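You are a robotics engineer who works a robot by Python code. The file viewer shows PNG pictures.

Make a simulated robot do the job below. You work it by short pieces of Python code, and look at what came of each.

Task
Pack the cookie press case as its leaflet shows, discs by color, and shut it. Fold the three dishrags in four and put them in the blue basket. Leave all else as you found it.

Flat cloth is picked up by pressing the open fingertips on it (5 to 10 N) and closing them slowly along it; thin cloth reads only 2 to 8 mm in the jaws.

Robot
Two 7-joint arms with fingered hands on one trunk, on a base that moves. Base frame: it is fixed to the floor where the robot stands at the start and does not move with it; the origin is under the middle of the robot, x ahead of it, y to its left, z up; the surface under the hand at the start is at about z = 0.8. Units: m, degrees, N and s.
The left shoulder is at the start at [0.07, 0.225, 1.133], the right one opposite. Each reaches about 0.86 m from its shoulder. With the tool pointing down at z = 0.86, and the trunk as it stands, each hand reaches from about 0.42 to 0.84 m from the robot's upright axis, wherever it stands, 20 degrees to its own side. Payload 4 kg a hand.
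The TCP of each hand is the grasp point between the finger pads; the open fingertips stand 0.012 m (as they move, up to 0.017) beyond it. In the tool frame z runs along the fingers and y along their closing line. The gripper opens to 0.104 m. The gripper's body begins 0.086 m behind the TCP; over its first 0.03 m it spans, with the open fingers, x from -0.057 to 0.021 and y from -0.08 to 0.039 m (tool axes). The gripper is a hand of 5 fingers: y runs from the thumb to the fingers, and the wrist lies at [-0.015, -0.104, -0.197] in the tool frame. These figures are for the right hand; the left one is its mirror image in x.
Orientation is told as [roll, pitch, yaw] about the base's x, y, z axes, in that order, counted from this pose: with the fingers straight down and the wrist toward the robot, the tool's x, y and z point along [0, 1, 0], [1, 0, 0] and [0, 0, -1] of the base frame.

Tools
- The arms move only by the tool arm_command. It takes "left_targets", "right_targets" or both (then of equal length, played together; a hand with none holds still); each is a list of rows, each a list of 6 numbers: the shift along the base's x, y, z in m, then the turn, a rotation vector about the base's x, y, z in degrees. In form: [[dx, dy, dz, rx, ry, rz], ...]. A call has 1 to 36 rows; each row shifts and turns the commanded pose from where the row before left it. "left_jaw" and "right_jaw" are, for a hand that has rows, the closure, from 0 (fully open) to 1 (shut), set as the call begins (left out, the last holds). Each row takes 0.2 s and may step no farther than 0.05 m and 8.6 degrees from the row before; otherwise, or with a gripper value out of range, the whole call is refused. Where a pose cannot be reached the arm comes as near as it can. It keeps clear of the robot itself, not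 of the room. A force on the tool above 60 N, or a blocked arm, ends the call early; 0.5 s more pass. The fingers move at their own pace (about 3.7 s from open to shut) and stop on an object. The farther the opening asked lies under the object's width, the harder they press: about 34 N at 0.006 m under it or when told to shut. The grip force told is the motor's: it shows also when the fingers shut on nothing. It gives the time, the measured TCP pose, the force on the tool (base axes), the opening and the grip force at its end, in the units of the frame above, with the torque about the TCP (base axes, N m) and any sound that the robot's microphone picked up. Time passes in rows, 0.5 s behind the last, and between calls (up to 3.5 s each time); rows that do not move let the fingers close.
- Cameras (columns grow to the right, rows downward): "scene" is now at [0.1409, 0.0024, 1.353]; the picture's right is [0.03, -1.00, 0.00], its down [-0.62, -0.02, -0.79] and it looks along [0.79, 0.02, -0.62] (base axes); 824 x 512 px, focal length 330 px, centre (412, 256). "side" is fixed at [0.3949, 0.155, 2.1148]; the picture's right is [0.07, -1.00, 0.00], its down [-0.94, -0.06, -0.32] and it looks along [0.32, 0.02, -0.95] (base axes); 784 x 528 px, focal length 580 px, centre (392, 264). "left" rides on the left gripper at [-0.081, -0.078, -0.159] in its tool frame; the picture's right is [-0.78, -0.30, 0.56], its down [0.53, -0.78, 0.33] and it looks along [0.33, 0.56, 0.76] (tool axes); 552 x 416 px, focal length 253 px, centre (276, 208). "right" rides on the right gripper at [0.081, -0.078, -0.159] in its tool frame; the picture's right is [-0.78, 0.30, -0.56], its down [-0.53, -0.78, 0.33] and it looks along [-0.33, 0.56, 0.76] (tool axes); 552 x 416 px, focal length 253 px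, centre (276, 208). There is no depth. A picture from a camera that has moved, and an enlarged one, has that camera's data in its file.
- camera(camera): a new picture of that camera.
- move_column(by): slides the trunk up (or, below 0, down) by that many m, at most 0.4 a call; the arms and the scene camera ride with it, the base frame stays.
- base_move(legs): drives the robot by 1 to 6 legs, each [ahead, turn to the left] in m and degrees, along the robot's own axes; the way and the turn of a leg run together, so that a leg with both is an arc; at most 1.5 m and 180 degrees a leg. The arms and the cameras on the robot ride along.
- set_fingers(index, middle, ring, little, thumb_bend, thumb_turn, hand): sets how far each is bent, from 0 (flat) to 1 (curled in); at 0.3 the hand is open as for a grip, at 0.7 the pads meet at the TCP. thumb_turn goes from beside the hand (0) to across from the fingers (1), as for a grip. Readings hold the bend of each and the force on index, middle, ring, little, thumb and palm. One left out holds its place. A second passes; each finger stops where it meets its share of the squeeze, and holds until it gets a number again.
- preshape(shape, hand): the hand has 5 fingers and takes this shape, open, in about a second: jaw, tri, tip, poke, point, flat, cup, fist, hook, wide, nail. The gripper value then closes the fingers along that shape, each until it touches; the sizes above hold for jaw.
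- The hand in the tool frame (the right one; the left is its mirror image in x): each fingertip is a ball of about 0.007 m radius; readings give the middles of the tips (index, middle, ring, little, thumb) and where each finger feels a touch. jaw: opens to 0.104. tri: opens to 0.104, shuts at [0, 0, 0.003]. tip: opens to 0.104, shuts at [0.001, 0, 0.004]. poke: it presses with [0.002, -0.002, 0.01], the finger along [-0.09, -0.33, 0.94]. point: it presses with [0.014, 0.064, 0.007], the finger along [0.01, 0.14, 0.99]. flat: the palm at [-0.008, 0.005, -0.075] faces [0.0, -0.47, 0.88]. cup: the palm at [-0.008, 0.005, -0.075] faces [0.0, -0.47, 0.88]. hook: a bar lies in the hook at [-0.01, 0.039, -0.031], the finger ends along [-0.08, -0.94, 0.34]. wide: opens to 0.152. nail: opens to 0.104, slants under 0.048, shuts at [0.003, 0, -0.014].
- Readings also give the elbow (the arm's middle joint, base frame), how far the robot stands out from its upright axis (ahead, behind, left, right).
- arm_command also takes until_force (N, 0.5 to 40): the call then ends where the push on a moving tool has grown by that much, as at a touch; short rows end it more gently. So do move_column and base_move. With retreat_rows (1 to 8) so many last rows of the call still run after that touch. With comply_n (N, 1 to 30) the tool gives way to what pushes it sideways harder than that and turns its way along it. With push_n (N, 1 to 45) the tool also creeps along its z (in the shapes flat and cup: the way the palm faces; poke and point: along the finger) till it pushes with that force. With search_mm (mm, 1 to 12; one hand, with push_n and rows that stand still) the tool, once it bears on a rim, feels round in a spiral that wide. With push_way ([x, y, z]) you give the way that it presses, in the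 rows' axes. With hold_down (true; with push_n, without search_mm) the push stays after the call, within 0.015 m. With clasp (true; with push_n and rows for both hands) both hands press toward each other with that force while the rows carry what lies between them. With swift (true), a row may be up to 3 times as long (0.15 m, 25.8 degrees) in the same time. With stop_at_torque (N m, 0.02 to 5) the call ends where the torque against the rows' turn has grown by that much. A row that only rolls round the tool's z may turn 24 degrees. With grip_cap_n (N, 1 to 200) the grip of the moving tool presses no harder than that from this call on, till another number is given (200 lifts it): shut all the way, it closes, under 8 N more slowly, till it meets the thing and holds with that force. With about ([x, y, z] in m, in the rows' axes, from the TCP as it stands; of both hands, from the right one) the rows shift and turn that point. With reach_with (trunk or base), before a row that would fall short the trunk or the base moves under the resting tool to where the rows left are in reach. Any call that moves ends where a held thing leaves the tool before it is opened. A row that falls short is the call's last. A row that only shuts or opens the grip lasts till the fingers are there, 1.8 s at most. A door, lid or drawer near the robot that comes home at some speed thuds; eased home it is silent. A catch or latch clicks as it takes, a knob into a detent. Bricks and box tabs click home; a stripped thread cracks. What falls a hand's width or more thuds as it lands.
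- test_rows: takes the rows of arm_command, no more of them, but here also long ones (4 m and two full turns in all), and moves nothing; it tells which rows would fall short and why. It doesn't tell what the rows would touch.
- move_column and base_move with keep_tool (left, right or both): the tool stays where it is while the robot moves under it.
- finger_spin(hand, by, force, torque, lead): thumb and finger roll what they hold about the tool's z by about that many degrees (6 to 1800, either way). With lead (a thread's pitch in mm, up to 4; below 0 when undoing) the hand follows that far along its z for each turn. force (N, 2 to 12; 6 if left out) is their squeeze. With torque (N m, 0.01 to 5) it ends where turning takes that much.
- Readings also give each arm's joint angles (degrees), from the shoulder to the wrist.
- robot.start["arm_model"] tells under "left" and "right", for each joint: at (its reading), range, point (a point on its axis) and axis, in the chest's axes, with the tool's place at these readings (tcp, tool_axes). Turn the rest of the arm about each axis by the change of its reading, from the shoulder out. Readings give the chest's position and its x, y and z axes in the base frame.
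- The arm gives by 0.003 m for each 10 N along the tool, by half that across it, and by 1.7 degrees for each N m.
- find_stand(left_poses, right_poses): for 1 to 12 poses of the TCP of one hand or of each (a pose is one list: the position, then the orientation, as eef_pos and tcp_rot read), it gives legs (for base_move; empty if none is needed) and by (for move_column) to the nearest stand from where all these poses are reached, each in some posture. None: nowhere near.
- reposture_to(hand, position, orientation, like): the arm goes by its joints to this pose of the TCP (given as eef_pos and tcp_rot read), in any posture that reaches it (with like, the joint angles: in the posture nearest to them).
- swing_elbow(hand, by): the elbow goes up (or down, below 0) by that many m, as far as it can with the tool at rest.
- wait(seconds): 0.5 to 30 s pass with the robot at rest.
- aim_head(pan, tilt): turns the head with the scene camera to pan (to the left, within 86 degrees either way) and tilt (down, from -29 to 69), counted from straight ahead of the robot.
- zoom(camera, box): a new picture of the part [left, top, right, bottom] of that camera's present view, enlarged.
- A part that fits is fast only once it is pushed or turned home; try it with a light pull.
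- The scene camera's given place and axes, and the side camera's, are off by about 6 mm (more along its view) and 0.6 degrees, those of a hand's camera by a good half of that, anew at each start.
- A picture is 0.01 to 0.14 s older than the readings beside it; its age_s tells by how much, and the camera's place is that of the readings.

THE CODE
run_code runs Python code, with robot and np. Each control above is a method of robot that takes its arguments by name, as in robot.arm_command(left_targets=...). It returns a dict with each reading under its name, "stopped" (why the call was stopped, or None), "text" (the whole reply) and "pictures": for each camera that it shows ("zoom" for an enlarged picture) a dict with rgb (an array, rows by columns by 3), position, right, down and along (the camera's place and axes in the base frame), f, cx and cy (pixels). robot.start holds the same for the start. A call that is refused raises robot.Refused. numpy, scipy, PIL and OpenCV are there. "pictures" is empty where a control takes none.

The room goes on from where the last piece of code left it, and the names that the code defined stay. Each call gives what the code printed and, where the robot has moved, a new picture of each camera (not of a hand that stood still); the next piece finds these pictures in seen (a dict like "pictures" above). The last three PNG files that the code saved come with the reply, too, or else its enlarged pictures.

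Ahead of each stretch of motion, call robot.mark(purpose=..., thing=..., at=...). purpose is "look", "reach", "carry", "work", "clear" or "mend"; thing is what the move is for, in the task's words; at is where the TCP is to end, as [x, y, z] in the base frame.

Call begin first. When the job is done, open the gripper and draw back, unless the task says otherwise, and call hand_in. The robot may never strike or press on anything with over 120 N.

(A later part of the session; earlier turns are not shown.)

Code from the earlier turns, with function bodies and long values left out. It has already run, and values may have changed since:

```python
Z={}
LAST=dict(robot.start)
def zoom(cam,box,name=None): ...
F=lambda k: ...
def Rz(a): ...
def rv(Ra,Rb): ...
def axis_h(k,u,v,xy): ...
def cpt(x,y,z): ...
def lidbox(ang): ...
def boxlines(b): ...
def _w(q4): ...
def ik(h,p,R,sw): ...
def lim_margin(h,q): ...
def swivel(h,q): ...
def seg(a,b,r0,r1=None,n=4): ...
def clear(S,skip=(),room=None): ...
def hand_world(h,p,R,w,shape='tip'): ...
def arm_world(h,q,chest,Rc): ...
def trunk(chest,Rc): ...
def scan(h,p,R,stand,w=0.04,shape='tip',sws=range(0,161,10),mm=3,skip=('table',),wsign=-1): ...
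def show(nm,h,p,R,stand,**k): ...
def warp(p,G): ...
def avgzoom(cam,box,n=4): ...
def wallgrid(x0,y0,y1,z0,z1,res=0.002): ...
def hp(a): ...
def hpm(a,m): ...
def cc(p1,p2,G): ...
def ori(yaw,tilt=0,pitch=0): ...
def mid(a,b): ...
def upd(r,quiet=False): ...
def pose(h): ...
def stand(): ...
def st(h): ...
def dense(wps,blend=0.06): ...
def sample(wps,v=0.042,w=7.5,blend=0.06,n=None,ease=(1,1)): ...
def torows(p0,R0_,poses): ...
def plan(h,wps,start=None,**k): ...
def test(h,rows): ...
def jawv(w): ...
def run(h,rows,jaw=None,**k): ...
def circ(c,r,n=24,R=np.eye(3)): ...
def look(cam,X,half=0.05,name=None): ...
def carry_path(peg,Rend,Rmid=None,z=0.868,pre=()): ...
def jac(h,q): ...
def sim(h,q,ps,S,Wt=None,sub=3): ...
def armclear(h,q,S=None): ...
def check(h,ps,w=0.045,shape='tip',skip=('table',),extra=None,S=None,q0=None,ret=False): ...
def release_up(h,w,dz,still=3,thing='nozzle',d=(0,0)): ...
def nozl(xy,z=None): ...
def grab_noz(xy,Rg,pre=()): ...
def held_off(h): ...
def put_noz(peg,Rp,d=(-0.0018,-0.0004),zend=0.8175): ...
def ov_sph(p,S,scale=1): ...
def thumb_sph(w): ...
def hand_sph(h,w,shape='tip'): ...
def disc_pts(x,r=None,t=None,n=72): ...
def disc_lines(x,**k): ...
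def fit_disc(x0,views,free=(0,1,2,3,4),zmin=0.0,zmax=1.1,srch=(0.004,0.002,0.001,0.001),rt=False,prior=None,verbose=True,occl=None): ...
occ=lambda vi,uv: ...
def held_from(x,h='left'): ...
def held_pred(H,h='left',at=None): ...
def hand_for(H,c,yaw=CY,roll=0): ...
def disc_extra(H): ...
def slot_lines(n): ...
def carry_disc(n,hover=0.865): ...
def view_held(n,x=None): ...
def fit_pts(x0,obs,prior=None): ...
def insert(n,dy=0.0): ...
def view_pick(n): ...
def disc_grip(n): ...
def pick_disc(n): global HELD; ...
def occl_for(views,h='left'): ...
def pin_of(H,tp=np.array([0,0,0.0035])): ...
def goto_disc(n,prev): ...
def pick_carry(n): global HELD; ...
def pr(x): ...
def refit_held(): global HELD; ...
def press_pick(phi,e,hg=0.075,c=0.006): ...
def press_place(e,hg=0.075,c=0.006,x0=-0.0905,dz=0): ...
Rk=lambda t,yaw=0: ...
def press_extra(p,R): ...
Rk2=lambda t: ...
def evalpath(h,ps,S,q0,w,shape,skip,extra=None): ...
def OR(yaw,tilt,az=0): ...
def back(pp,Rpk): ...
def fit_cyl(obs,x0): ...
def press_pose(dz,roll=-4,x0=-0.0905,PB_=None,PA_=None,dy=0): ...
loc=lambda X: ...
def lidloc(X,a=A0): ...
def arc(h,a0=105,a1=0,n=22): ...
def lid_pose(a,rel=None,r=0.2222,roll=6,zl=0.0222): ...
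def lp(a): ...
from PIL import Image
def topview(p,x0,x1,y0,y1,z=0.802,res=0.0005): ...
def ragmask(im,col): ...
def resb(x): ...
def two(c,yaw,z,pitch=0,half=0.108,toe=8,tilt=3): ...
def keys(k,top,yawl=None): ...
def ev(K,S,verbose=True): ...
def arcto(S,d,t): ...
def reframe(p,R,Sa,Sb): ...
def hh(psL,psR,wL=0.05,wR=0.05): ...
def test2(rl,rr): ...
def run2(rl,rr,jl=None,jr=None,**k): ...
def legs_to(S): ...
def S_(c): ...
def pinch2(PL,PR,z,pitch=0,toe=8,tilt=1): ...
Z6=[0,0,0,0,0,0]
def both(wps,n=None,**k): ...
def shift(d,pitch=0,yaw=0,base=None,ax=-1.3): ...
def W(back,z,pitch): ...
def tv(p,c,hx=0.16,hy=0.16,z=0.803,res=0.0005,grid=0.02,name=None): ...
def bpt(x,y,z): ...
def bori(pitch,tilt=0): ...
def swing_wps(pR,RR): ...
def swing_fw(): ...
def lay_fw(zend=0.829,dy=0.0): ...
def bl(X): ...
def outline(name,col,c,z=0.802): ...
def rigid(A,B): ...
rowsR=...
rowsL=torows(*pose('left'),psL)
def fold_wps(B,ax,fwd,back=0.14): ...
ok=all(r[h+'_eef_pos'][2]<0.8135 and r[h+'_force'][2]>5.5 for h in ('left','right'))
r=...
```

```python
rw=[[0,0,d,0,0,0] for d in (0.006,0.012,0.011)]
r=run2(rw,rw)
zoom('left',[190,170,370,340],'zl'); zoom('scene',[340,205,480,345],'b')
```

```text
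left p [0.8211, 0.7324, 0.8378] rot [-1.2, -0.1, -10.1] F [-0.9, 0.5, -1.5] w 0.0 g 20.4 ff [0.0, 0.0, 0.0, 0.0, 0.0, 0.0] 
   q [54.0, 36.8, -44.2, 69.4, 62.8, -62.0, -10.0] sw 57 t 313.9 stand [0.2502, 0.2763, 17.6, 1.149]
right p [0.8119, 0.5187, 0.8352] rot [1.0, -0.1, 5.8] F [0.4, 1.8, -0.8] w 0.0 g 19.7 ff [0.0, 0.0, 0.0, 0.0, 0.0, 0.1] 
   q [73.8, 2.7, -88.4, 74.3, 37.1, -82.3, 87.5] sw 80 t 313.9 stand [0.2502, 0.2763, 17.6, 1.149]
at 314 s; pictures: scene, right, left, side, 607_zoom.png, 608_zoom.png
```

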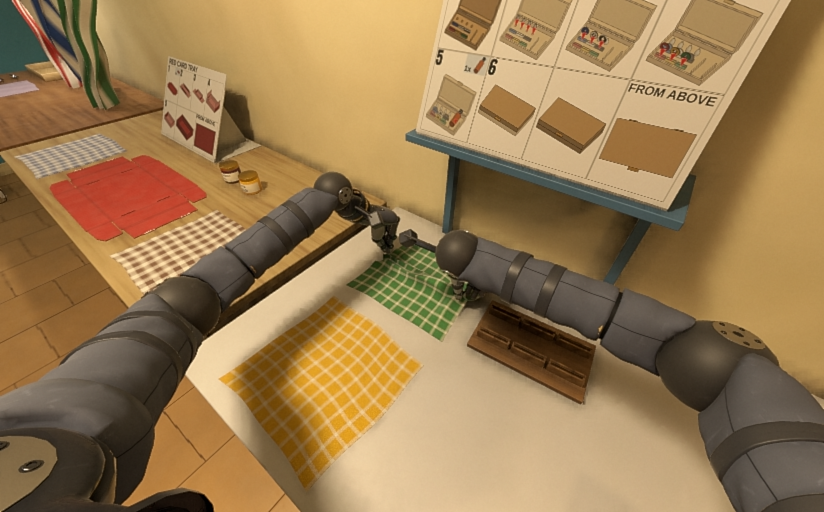

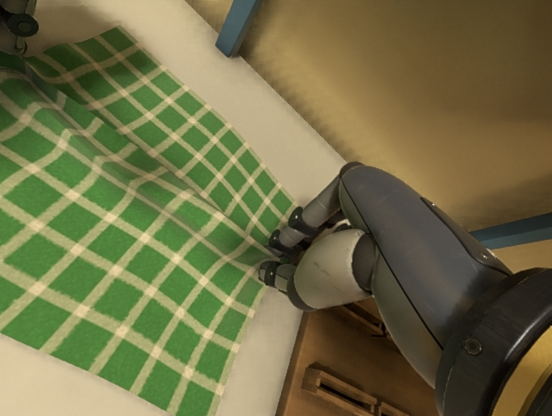

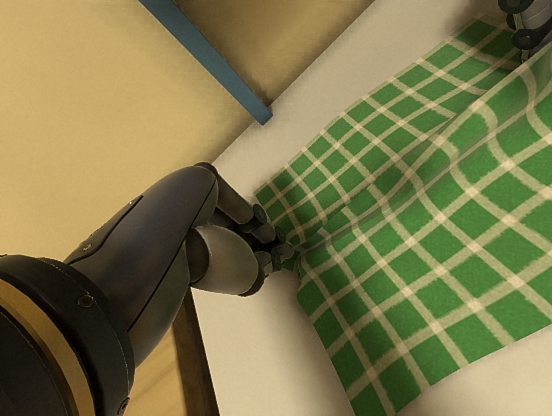

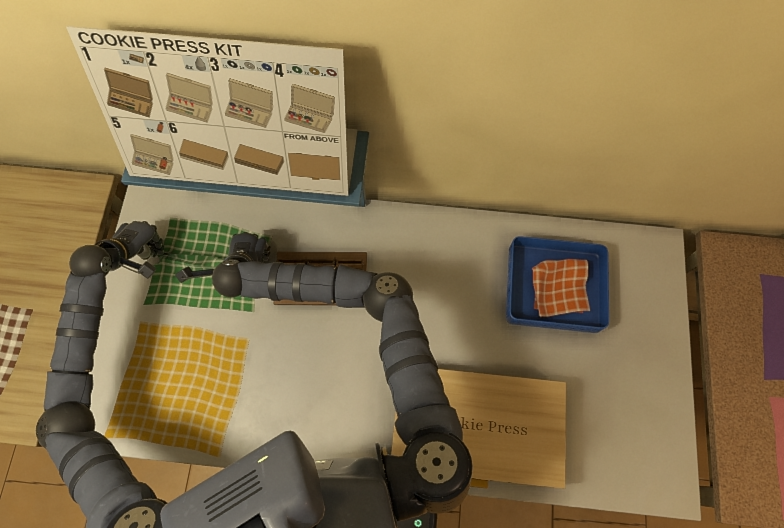

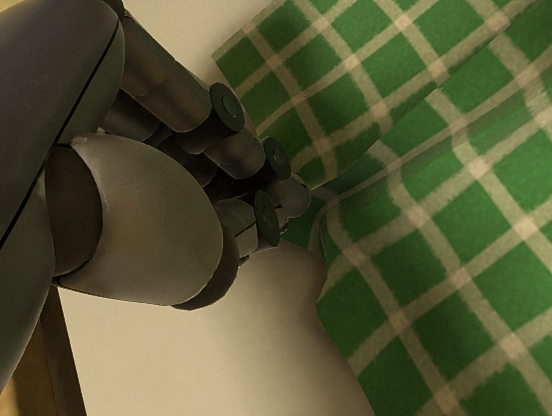

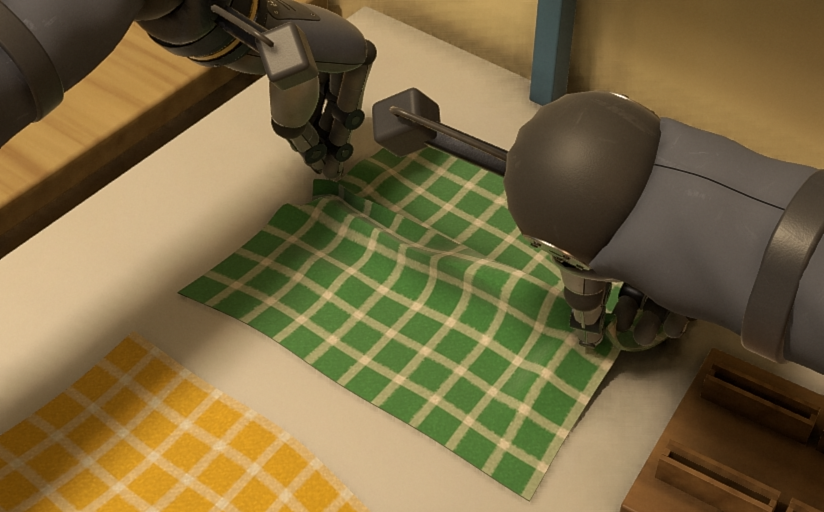

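```python
print(LAST['left_fingertips'])
zoom('side',[130,200,280,335],'gr2'); zoom('left',[220,120,460,416],'gl2'); zoom('right',[0,0,200,170],'grr')
a=tv(F('gr2'),(0.81,0.63),0.16,0.16,z=0.803)[:640,:640]; b=tv(F('gl2'),(0.81,0.63),0.16,0.16,z=0.803)[:640,:640]
Image.fromarray(np.hstack([a,b])).save('m.png')
Image.fromarray(Z['gl2']['rgb']).save('m2.png'); Image.fromarray(Z['grr']['rgb']).save('m3.png')
```

```text
[[-0.0061, -0.0005, 0.0035], [0.0128, -0.0024, 0.0034], [0.0276, -0.0007, 0.001], [0.0426, 0.0016, -0.0135], [0.003, -0.0006, 0.0006]]
top-left 0.97 0.79 res 0.0005
top-left 0.97 0.79 res 0.0005
at 314 s; pictures: m.png, m2.png, m3.png
```

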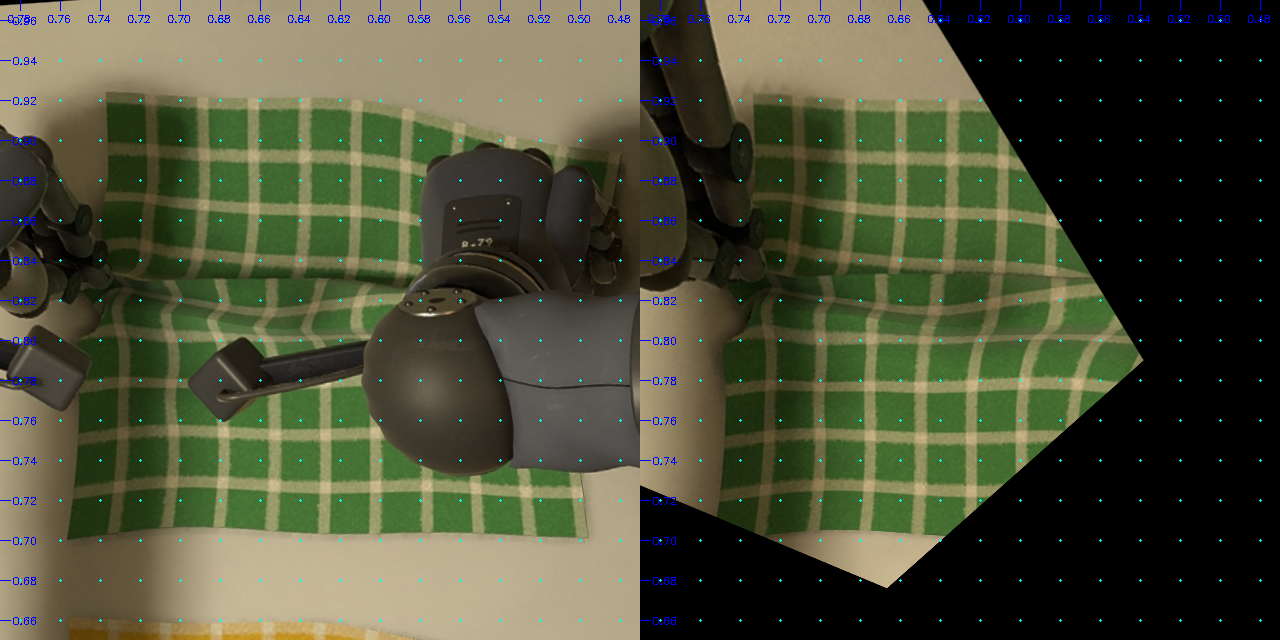

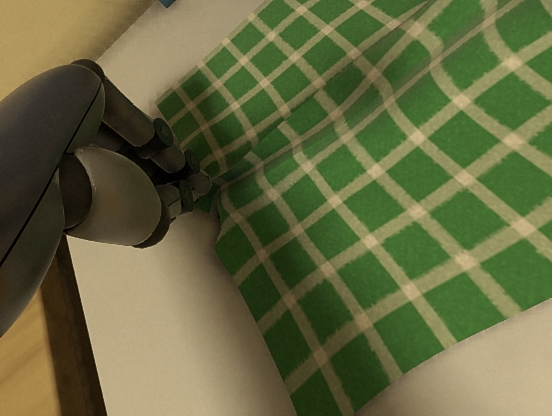

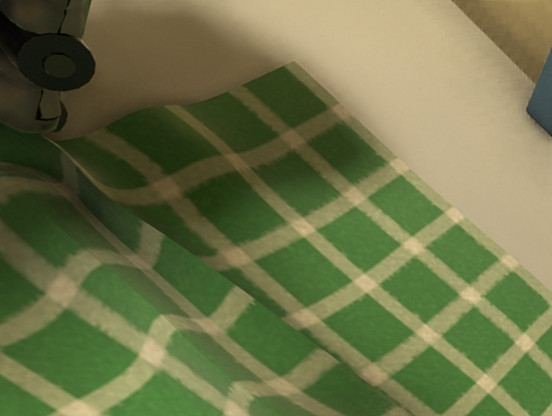

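```python
Lt=(np.array([0.816,0.7195,0.820]),Rz(-0.5)@ori(-10.5,2))
p,R=pose('left')
psL=[(p+(np.array([Lt[0][0],Lt[0][1],0.839])-p)*f,Lt[1] if f>0.5 else R) for f in (0.1,0.35,0.65,0.9)]+[(Lt[0]+[0,0,dz],Lt[1]) for dz in (0.016,0.008,0.002,0)]
rowsL=torows(p,R,psL); print(np.round(rowsL,4))
print(hh(psL,[pose('right')]*len(psL),0.034,0), hh([(Lt[0]+[0,0,0.015],Lt[1])],[pose('right')],0,0))
test('left',np.array(rowsL).tolist()+[[0,0,-0.007,0,0,0],[0,0,0.02,0,0,0]])
```

```text
[[-0.0005 -0.0013  0.0001  0.      0.      0.    ]
 [-0.0013 -0.0032  0.0003  0.      0.      0.    ]
 [-0.0015 -0.0039  0.0004 -0.7682  0.2448 -0.9007]
 [-0.0013 -0.0032  0.0003  0.      0.      0.    ]
 [-0.0005 -0.0013 -0.0029  0.      0.      0.    ]
 [ 0.      0.     -0.008   0.      0.      0.    ]
 [ 0.      0.     -0.006   0.      0.      0.    ]
 [ 0.      0.     -0.002   0.      0.      0.    ]]
(0.0206, 4, 49, 49) (0.0205, 0, 49, 49)
test: every row is in reach
at 314 s; pictures: scene, side
```

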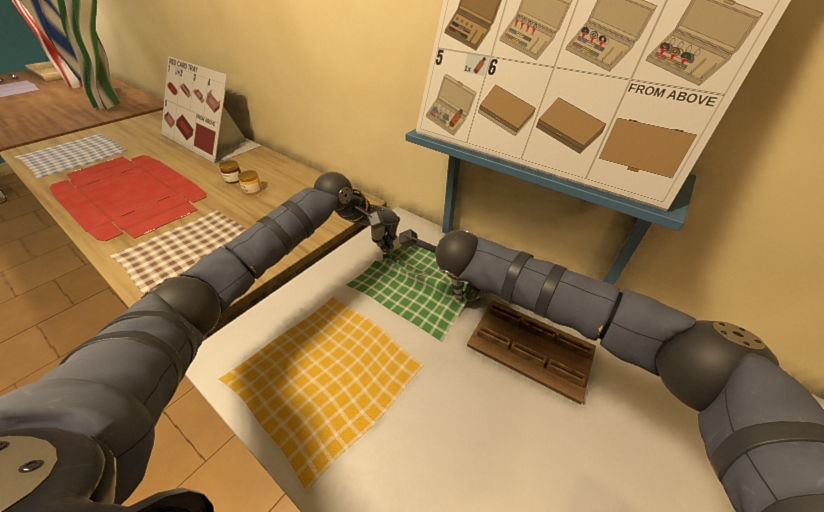

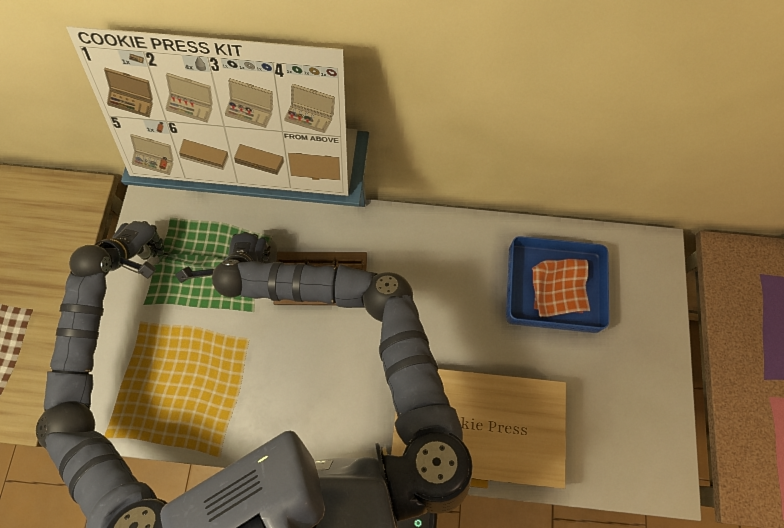

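```python
robot.mark(purpose="mend",thing="green dishrag",at=[0.816,0.7195,0.813])
r=run('left',rowsL,jaw=jawv(0.036))
r=run('left',[[0,0,-0.004,0,0,0]]+[Z6]*4,push_n=7)
zoom('left',[200,160,400,350],'zl0')
if r['left_eef_pos'][2]<0.8145:
    r=run('left',[Z6]*2,jaw=jawv(0.064),push_n=7)
    zoom('left',[200,160,400,350],'zl'); zoom('scene',[340,205,480,345],'b')
```

```text
left p [0.8159, 0.7197, 0.8199] rot [-1.9, -0.1, -11.1] F [-0.9, 0.8, 0.4] w 0.0346 g 0.0 ff [0.0, 0.0, 0.0, 0.0, 0.1, 0.1] 
   q [51.6, 36.6, -44.2, 70.5, 62.9, -60.6, -10.1] sw 57 t 316.0 stand [0.2502, 0.2762, 17.6, 1.1491]
left p [0.8164, 0.7192, 0.8129] rot [-1.8, -0.3, -11.1] F [-2.3, -0.2, 6.8] w 0.0346 g 0.1 ff [0.0, 0.0, 0.0, 0.0, 0.0, 0.1] 
   q [51.1, 36.2, -44.3, 69.8, 62.6, -59.5, -10.6] sw 57 t 317.2 stand [0.2495, 0.2758, 17.6, 1.1491]
left p [0.8173, 0.7186, 0.8118] rot [-1.7, -0.5, -11.2] F [1.0, -0.4, 6.9] w 0.0314 g 2.2 ff [0.1, 0.0, 0.0, 0.1, 0.1, 0.0] 
   q [50.9, 36.1, -44.2, 69.8, 62.6, -59.2, -10.8] sw 57 t 318.9 stand [0.2498, 0.2757, 17.6, 1.1491]
at 319 s; pictures: scene, left, side, 617_zoom.png, 619_zoom.png, 620_zoom.png
```

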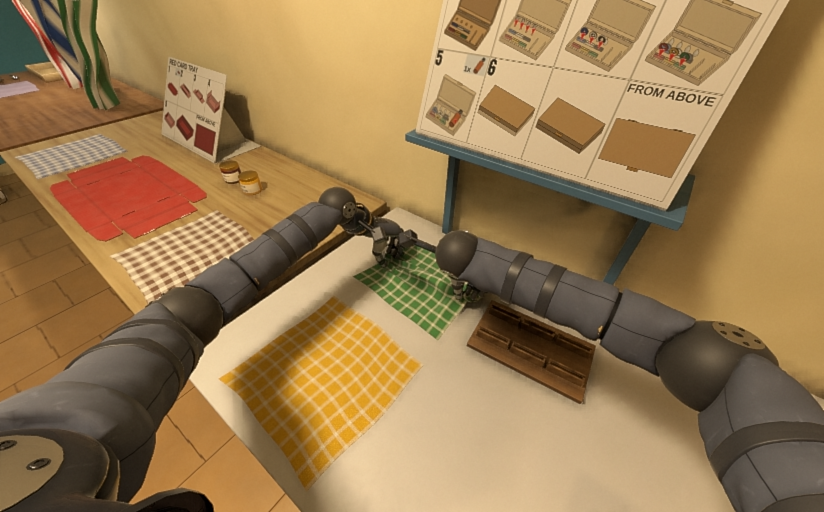

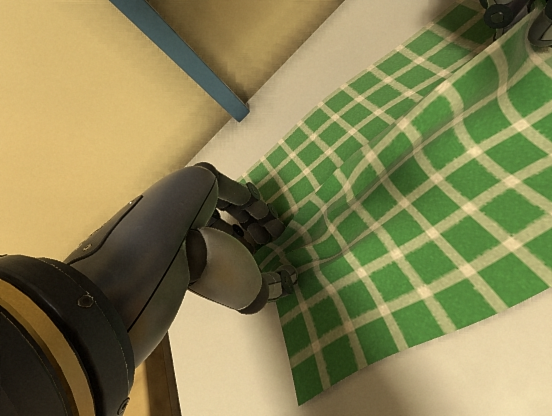

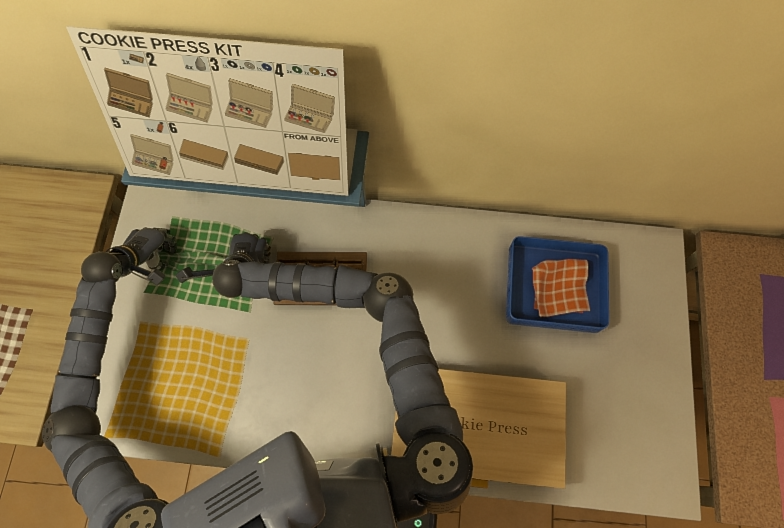

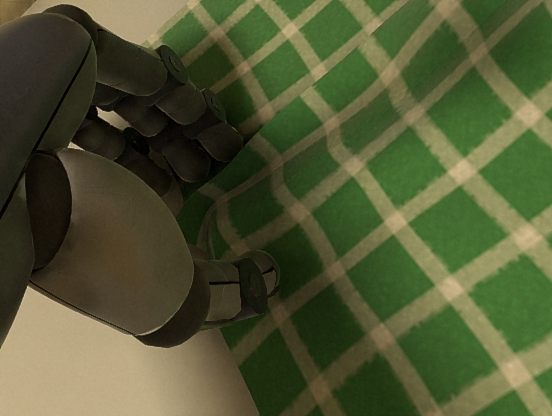

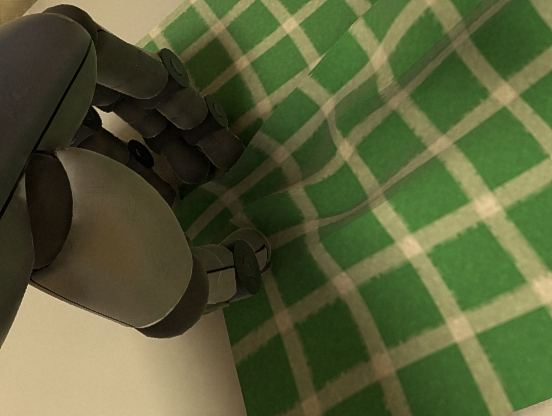

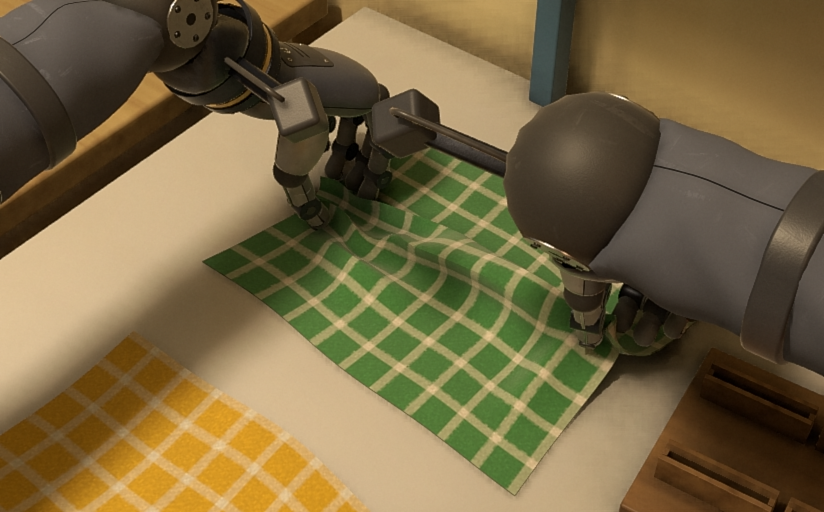

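```python
print(r['text'][:700])
zoom('side',[130,200,280,335],'gr2'); zoom('left',[220,120,460,416],'gl2'); zoom('right',[0,0,200,170],'grr')
a=tv(F('gr2'),(0.81,0.63),0.16,0.16,z=0.803)[:640,:640]; b=tv(F('gl2'),(0.81,0.63),0.16,0.16,z=0.803)[:640,:640]
Image.fromarray(np.hstack([a,b])).save('m.png')
Image.fromarray(Z['gl2']['rgb']).save('m2.png'); Image.fromarray(Z['grr']['rgb']).save('m3.png')
```

```text
time: 318.9
left_eef_pos: [0.8173, 0.7186, 0.8118]
left_tcp_rot: [-1.7, -0.5, -11.2]
left_force: [1.0, -0.4, 6.9]
left_mean force: [0.03, 0.22, 5.28]
left_ft_torque: [0.14, -0.06, 0.05]
left_width: 0.0314
left_gripper_force: 2.2
left_shape: jaw
left_bend: [0.6, 0.57, 0.6, 0.6, 0.6, 1.0]
left_finger forces: [0.1, 0.0, 0.0, 0.1, 0.1, 0.0]
left_fingertips: [[-0.0061, 0.0214, 0.0027], [0.011, 0.024, 0.0027], [0.0273, 0.0198, -0.0004], [0.0417, 0.0217, -0.0123], [-0.0003, -0.017, 0.0016]]
left_joint angles: [50.9, 36.1, -44.2, 69.8, 62.6, -59.2, -10.8]
left_elbow: [0.408, 0.753, 0.987]
right_eef_pos: [0.8118, 0.5182, 0.835]
right_tcp_rot: [1.0, -0.1, 5.8]
right_force: [1.5, 2.2, -1.7]
right_mean 
top-left 0.97 0.79 res 0.0005
top-left 0.97 0.79 res 0.0005
at 319 s; pictures: m.png, m2.png, m3.png
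```

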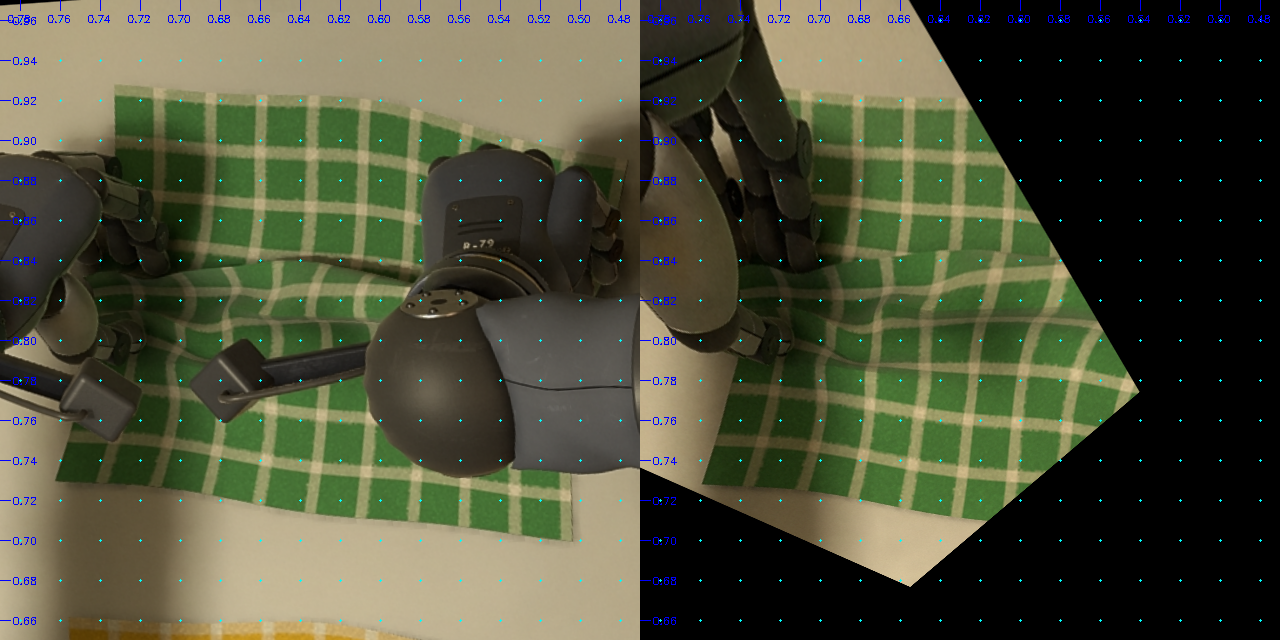

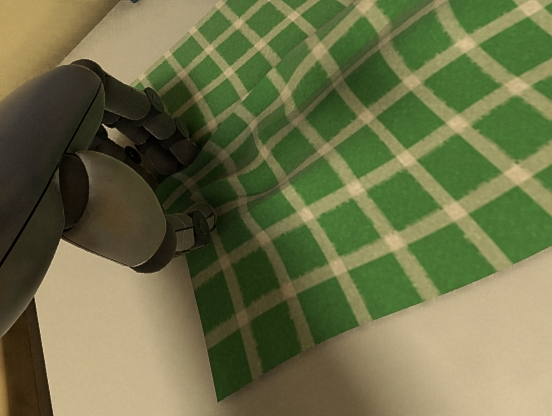

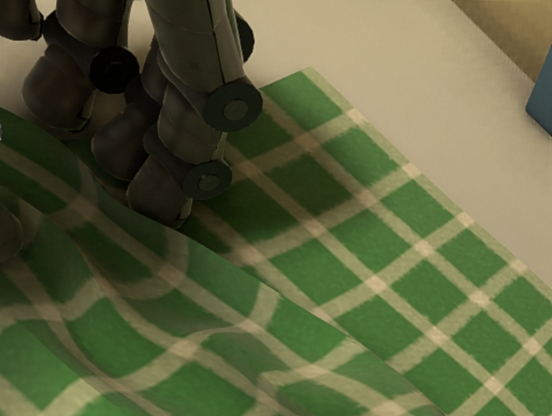

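```python
p,R=pose('left')
Rd=Rz(-0.5)@ori(-10.5,2,-14)
tipo=np.array([0.0025,0.028,0.004])
ft=np.array([0.764,0.732,0.8155])
Pd=ft-Rd@tipo; print(Pd, Pd+Rd@np.array([0,-0.028,0.003]))
psL,rowsL=plan('left',[(p+[0,0,0.026],R),(Pd+[0.004,0,0.022],Rd),(Pd,Rd)],v=0.016,blend=0.012)
print(np.round([a for a,b in psL],3))
drag=[(Pd+np.array([-0.058,-0.009,-0.007])*f,Rd) for f in (0.2,0.4,0.6,0.8,1)]
check('left',psL+drag,w=0.042,shape='jaw'); print(hh(psL+drag,[pose('right')]*(len(psL)+5),0.042,0))
t=robot.test_rows(left_targets=np.array(torows(p,R,psL+drag)).tolist()); print(t['text'][:200])
if 'every row' in t['text'] and hh(psL+drag,[pose('right')]*(len(psL)+5),0.042,0)[0]>0.01:
    robot.mark(purpose="mend",thing="green dishrag",at=[float(x) for x in Pd])
    r=run('left',rowsL,jaw=jawv(0.042))
    zoom('side',[130,200,280,335],'gr2'); zoom('scene',[330,205,480,345],'b')
```

```text
[0.7379 0.7349 0.8262] [0.7105 0.7404 0.8301]
[[0.817 0.719 0.817]
 [0.817 0.719 0.827]
 [0.81  0.72  0.838]
 [0.796 0.723 0.841]
 [0.782 0.726 0.843]
 [0.767 0.729 0.845]
 [0.753 0.732 0.847]
 [0.741 0.735 0.841]
 [0.739 0.735 0.831]
 [0.738 0.735 0.826]]
left 15 rows; hand (0.1062, 'shelf', 46, 2) arm (0.1229, 'shelf', 17, 2) self (0.2615, 0) lim (38, 'j6', 7) err 0.0000 end sw 67 [44.0, 52.0, -45.0, 93.0, 66.0, -74.0, 0.0]
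(0.0203, 1, 49, 49)
every row is in reach
left fingertips at the last pose, as now bent (base frame): [[0.696, 0.717, 0.807], [0.701, 0.733, 0.807], [0.7, 0.751, 0.809], [0.709, 0.764, 0.82], [0.66, 0.731, 0.818]]
left p [0.7368, 0.7355, 0.8228] rot [-2.3, 14.6, -11.6] F [-0.8, 1.2, 1.4] w 0.0432 g 0.0 ff [0.0, 0.1, 0.0, 0.1, 0.0, 0.1] 
   q [51.7, 43.0, -46.0, 78.3, 64.6, -76.2, -5.8] sw 61 t 321.6 stand [0.2501, 0.2762, 17.6, 1.1491]
at 322 s; pictures: scene, left, side, 627_zoom.png, 628_zoom.png
```

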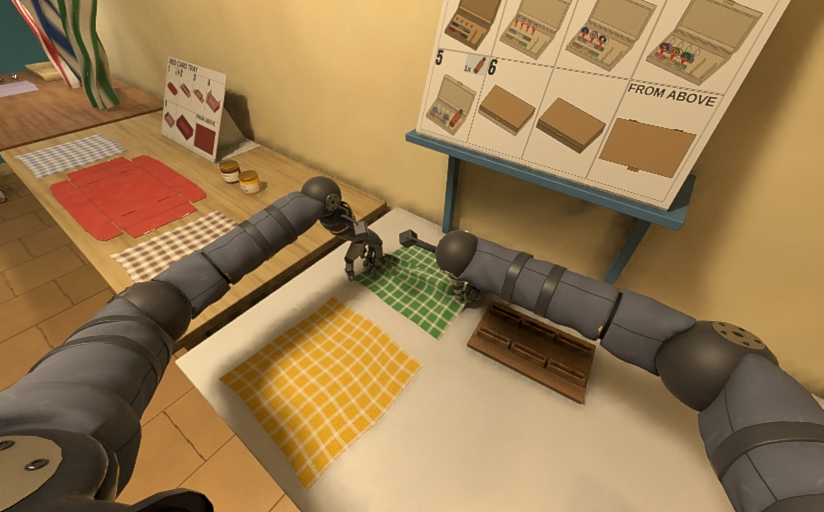

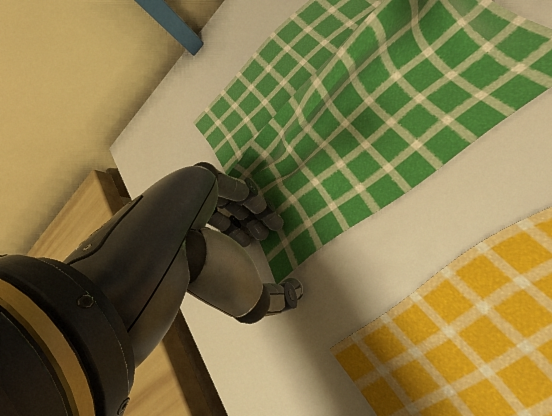

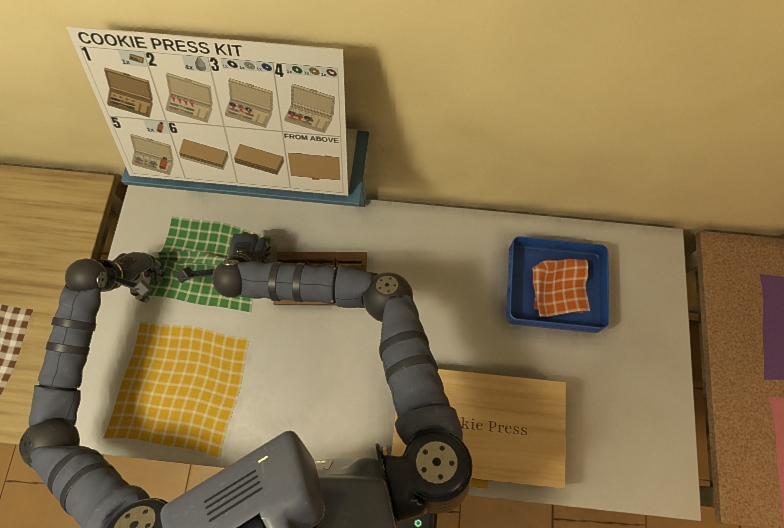

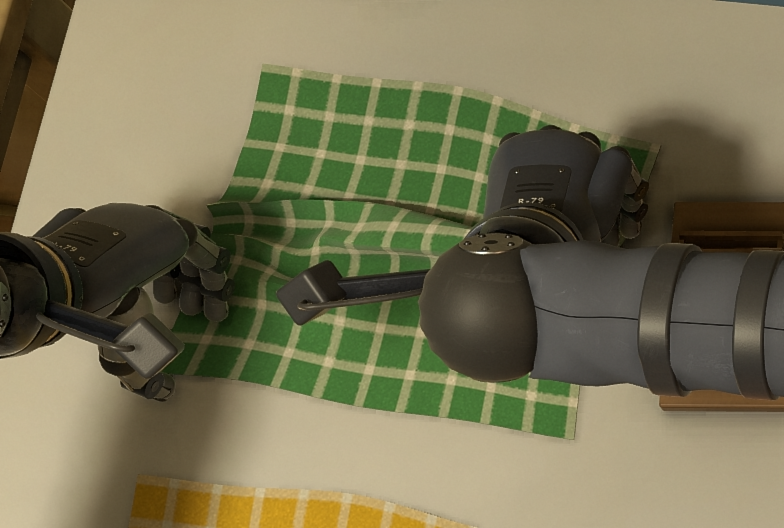

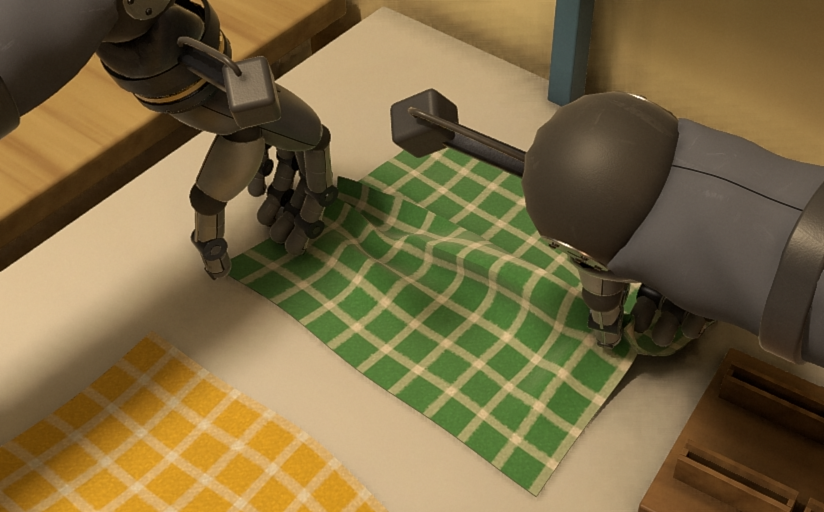

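```python
p,R=pose('left'); print([(p+R@np.array(x)).round(4).tolist() for x in LAST['left_fingertips']])
rw=[[0,0,-0.003,0,0,0],Z6,Z6]+[[-0.058*f,-0.008*f,0,0,0,0] for f in (0.06,0.12,0.16,0.16,0.16,0.16,0.12,0.06)]
r=run('left',rw,push_n=3.5,push_way=[0,0,-1])
zoom('side',[130,200,280,335],'gr2'); zoom('scene',[330,205,480,345],'b')
a=tv(F('gr2'),(0.81,0.63),0.17,0.16,z=0.803,name='m.png')
```

```text
[[0.7603, 0.7248, 0.8128], [0.7646, 0.7409, 0.8114], [0.7693, 0.7573, 0.8137], [0.7763, 0.7718, 0.8254], [0.709, 0.7415, 0.8283]]
left p [0.6801, 0.727, 0.8193] rot [-2.2, 14.1, -11.6] F [1.8, 1.5, 4.5] w 0.0422 g 0.1 ff [0.0, 0.0, 0.1, 0.0, 0.0, 0.1] 
   q [43.6, 52.0, -43.6, 92.9, 65.9, -74.6, -0.2] sw 66 t 324.3 stand [0.25, 0.2759, 17.6, 1.1491]
top-left 0.98 0.79 res 0.0005
at 325 s; pictures: scene, left, side, m.png
```

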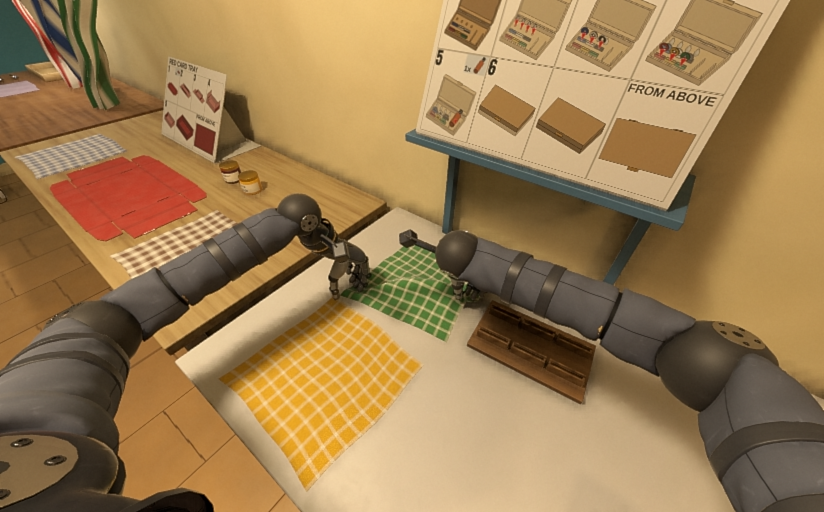

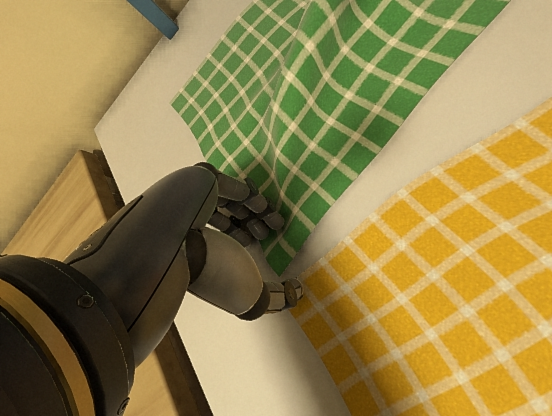

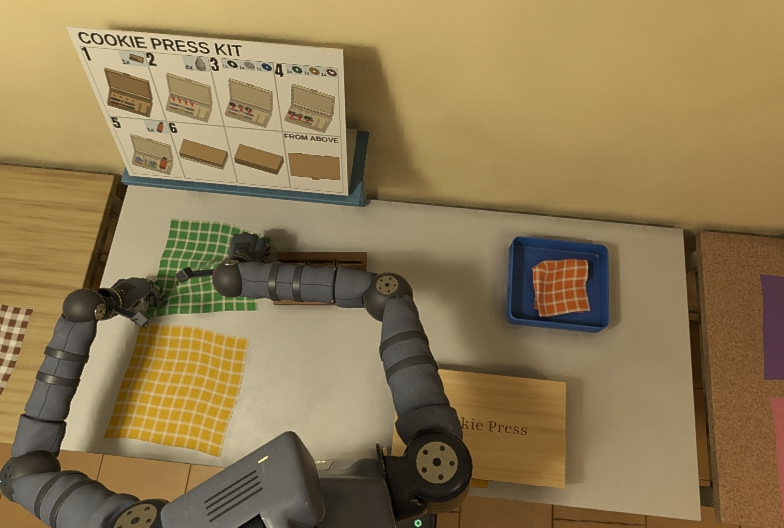

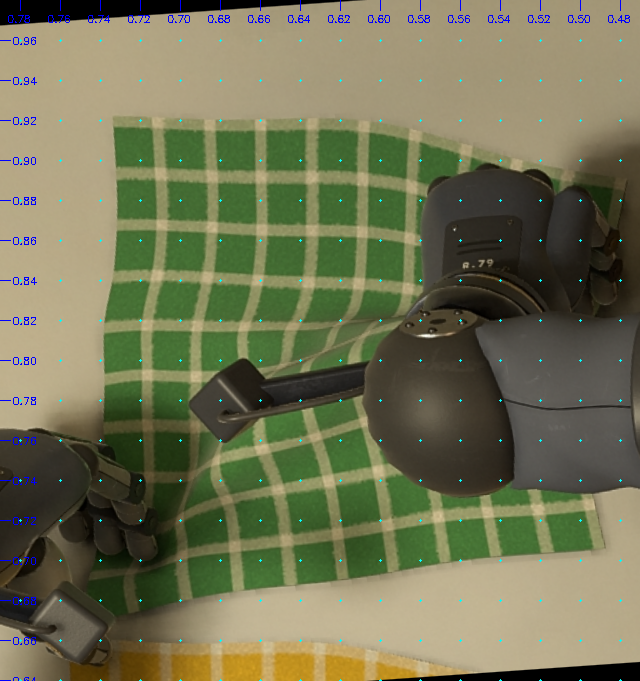

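```python
p,R=pose('left')
Lt=(np.array([0.798,0.716,0.819]),ori(-9,2))
psL,rowsL=plan('left',[(p+[0.003,0,0.022],R),(np.array([0.76,0.724,0.845]),ori(-10,2,-4)),(Lt[0]+[0,0,0.02],Lt[1]),Lt],v=0.02,blend=0.014)
c_=hh(psL,[pose('right')]*len(psL),0.042,0); print(c_,hh([(Lt[0]+[0,0,0.017],Lt[1])],[pose('right')],0,0))
t=robot.test_rows(left_targets=np.array(rowsL).tolist()); print(t['text'][:100])
if 'every row' in t['text'] and c_[0]>0.01:
    robot.mark(purpose="mend",thing="green dishrag",at=[0.798,0.716,0.813])
    r=run('left',rowsL)
    zoom('left',[200,160,400,350],'zl'); zoom('scene',[330,205,480,345],'b')
    p,R=pose('left'); print([(p+R@np.array(x)).round(4).tolist() for x in LAST['left_fingertips']])
```

```text
(0.0168, 8, 49, 49) (0.0164, 0, 49, 49)
every row is in reach
left fingertips at the last pose, as now bent (base frame): [[0.823, 0.706, 0.
left p [0.7969, 0.7167, 0.8164] rot [-1.9, 0.4, -8.8] F [-0.3, -1.0, 1.9] w 0.0419 g 0.1 ff [0.0, 0.0, 0.0, 0.0, 0.1, 0.0] 
   q [48.1, 38.8, -42.6, 76.6, 59.7, -61.6, -4.6] sw 57 t 327.1 stand [0.2501, 0.2763, 17.6, 1.1491]
[[0.8239, 0.7064, 0.8127], [0.8264, 0.7232, 0.8118], [0.8297, 0.7399, 0.8145], [0.833, 0.755, 0.827], [0.7686, 0.721, 0.8141]]
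at 327 s; pictures: scene, left, side, 636_zoom.png, 637_zoom.png
```

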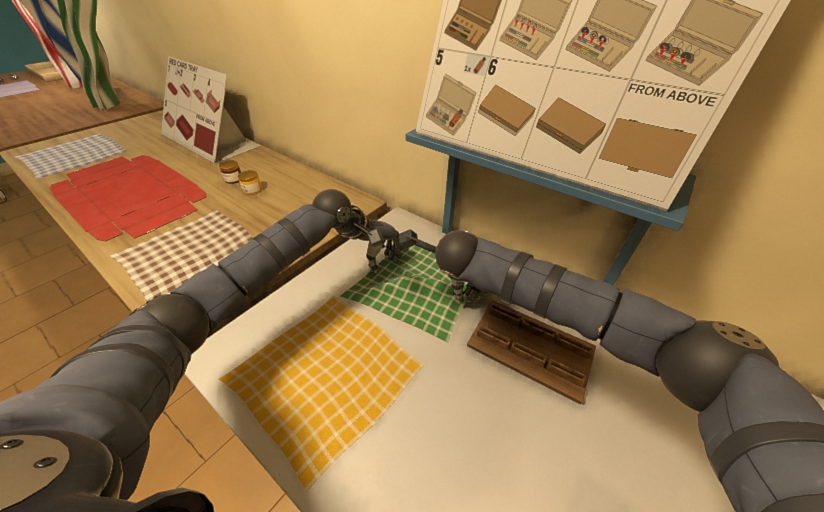

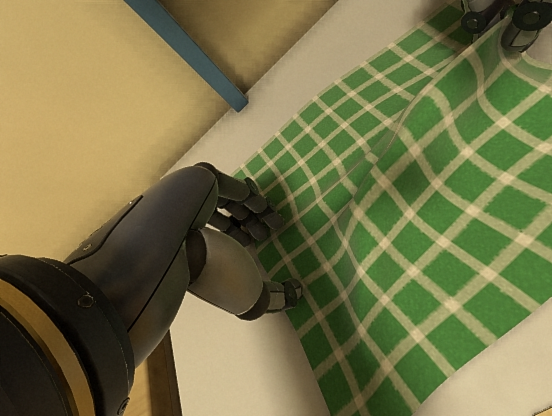

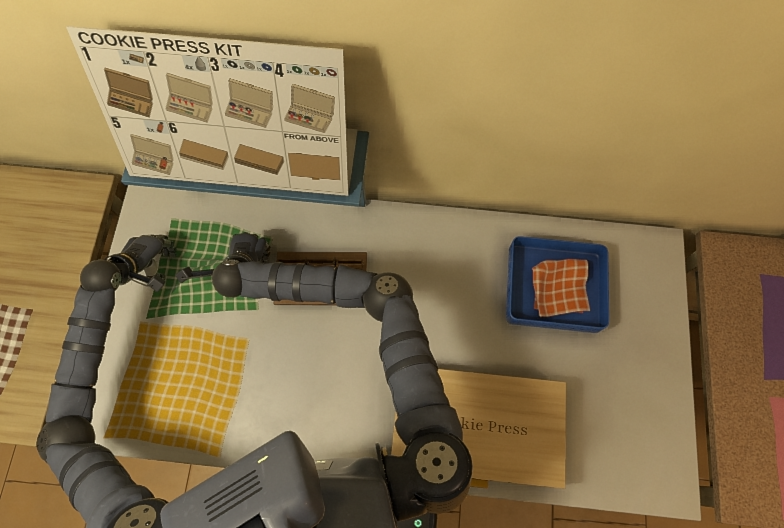

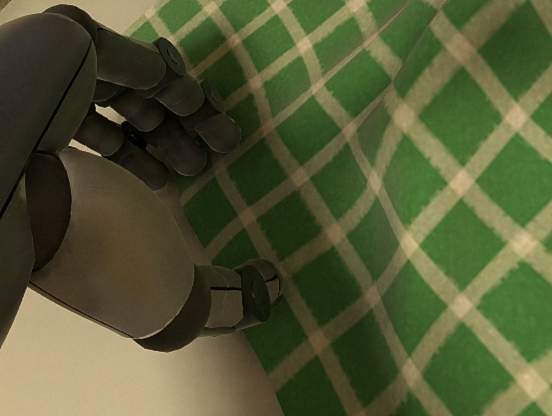

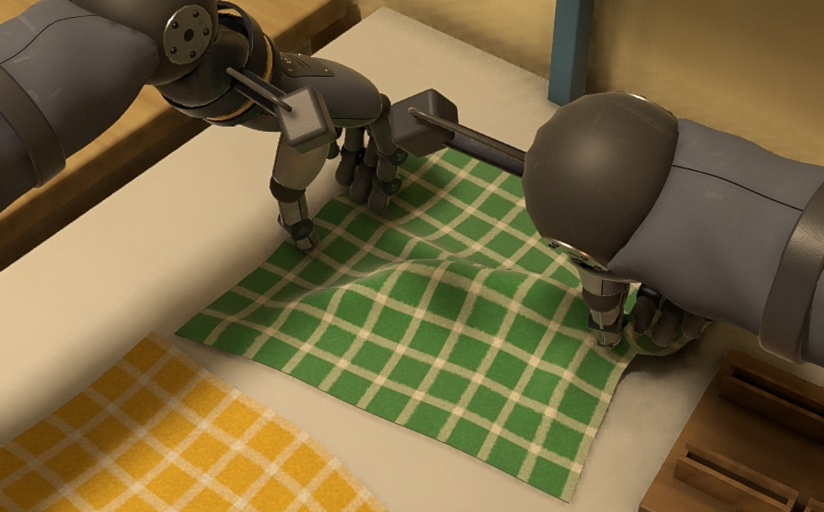

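```python
r=run('left',[[0,0,-0.002,0,0,0]]+[Z6]*3,push_n=7)
if r['left_eef_pos'][2]<0.8140:
    r=run('left',[Z6]*3,jaw=1.0,push_n=7,grip_cap_n=20); print(LAST['left_fingertips'])
    zoom('left',[220,190,360,320],'zl'); zoom('right',[0,0,200,170],'grr'); zoom('scene',[330,205,480,345],'b')
```

```text
left p [0.7968, 0.716, 0.8129] rot [-1.8, 0.2, -8.8] F [-1.7, 0.6, 4.7] w 0.0422 g 0.1 ff [0.0, 0.0, 0.0, 0.0, 0.1, 0.0] 
   q [47.7, 38.7, -42.6, 76.5, 59.4, -60.8, -4.7] sw 57 t 328.3 stand [0.2496, 0.2759, 17.6, 1.1491]
left p [0.7971, 0.7157, 0.8121] rot [-1.8, 0.2, -8.8] F [-1.2, 0.2, 5.0] w 0.0 g 20.4 ff [0.1, 0.0, 0.1, 0.1, 0.1, 0.0] 
   q [47.7, 38.6, -42.6, 76.3, 59.4, -60.8, -4.8] sw 57 t 331.5 stand [0.2495, 0.2757, 17.6, 1.1491]
[[-0.0059, -0.0012, 0.0027], [0.0112, 0.0031, 0.0028], [0.0283, 0.0005, 0.0009], [0.0428, 0.0015, -0.0112], [0.0022, 0.0028, 0.0011]]
at 333 s; pictures: scene, left, side, 641_zoom.png, 642_zoom.png, 643_zoom.png
```

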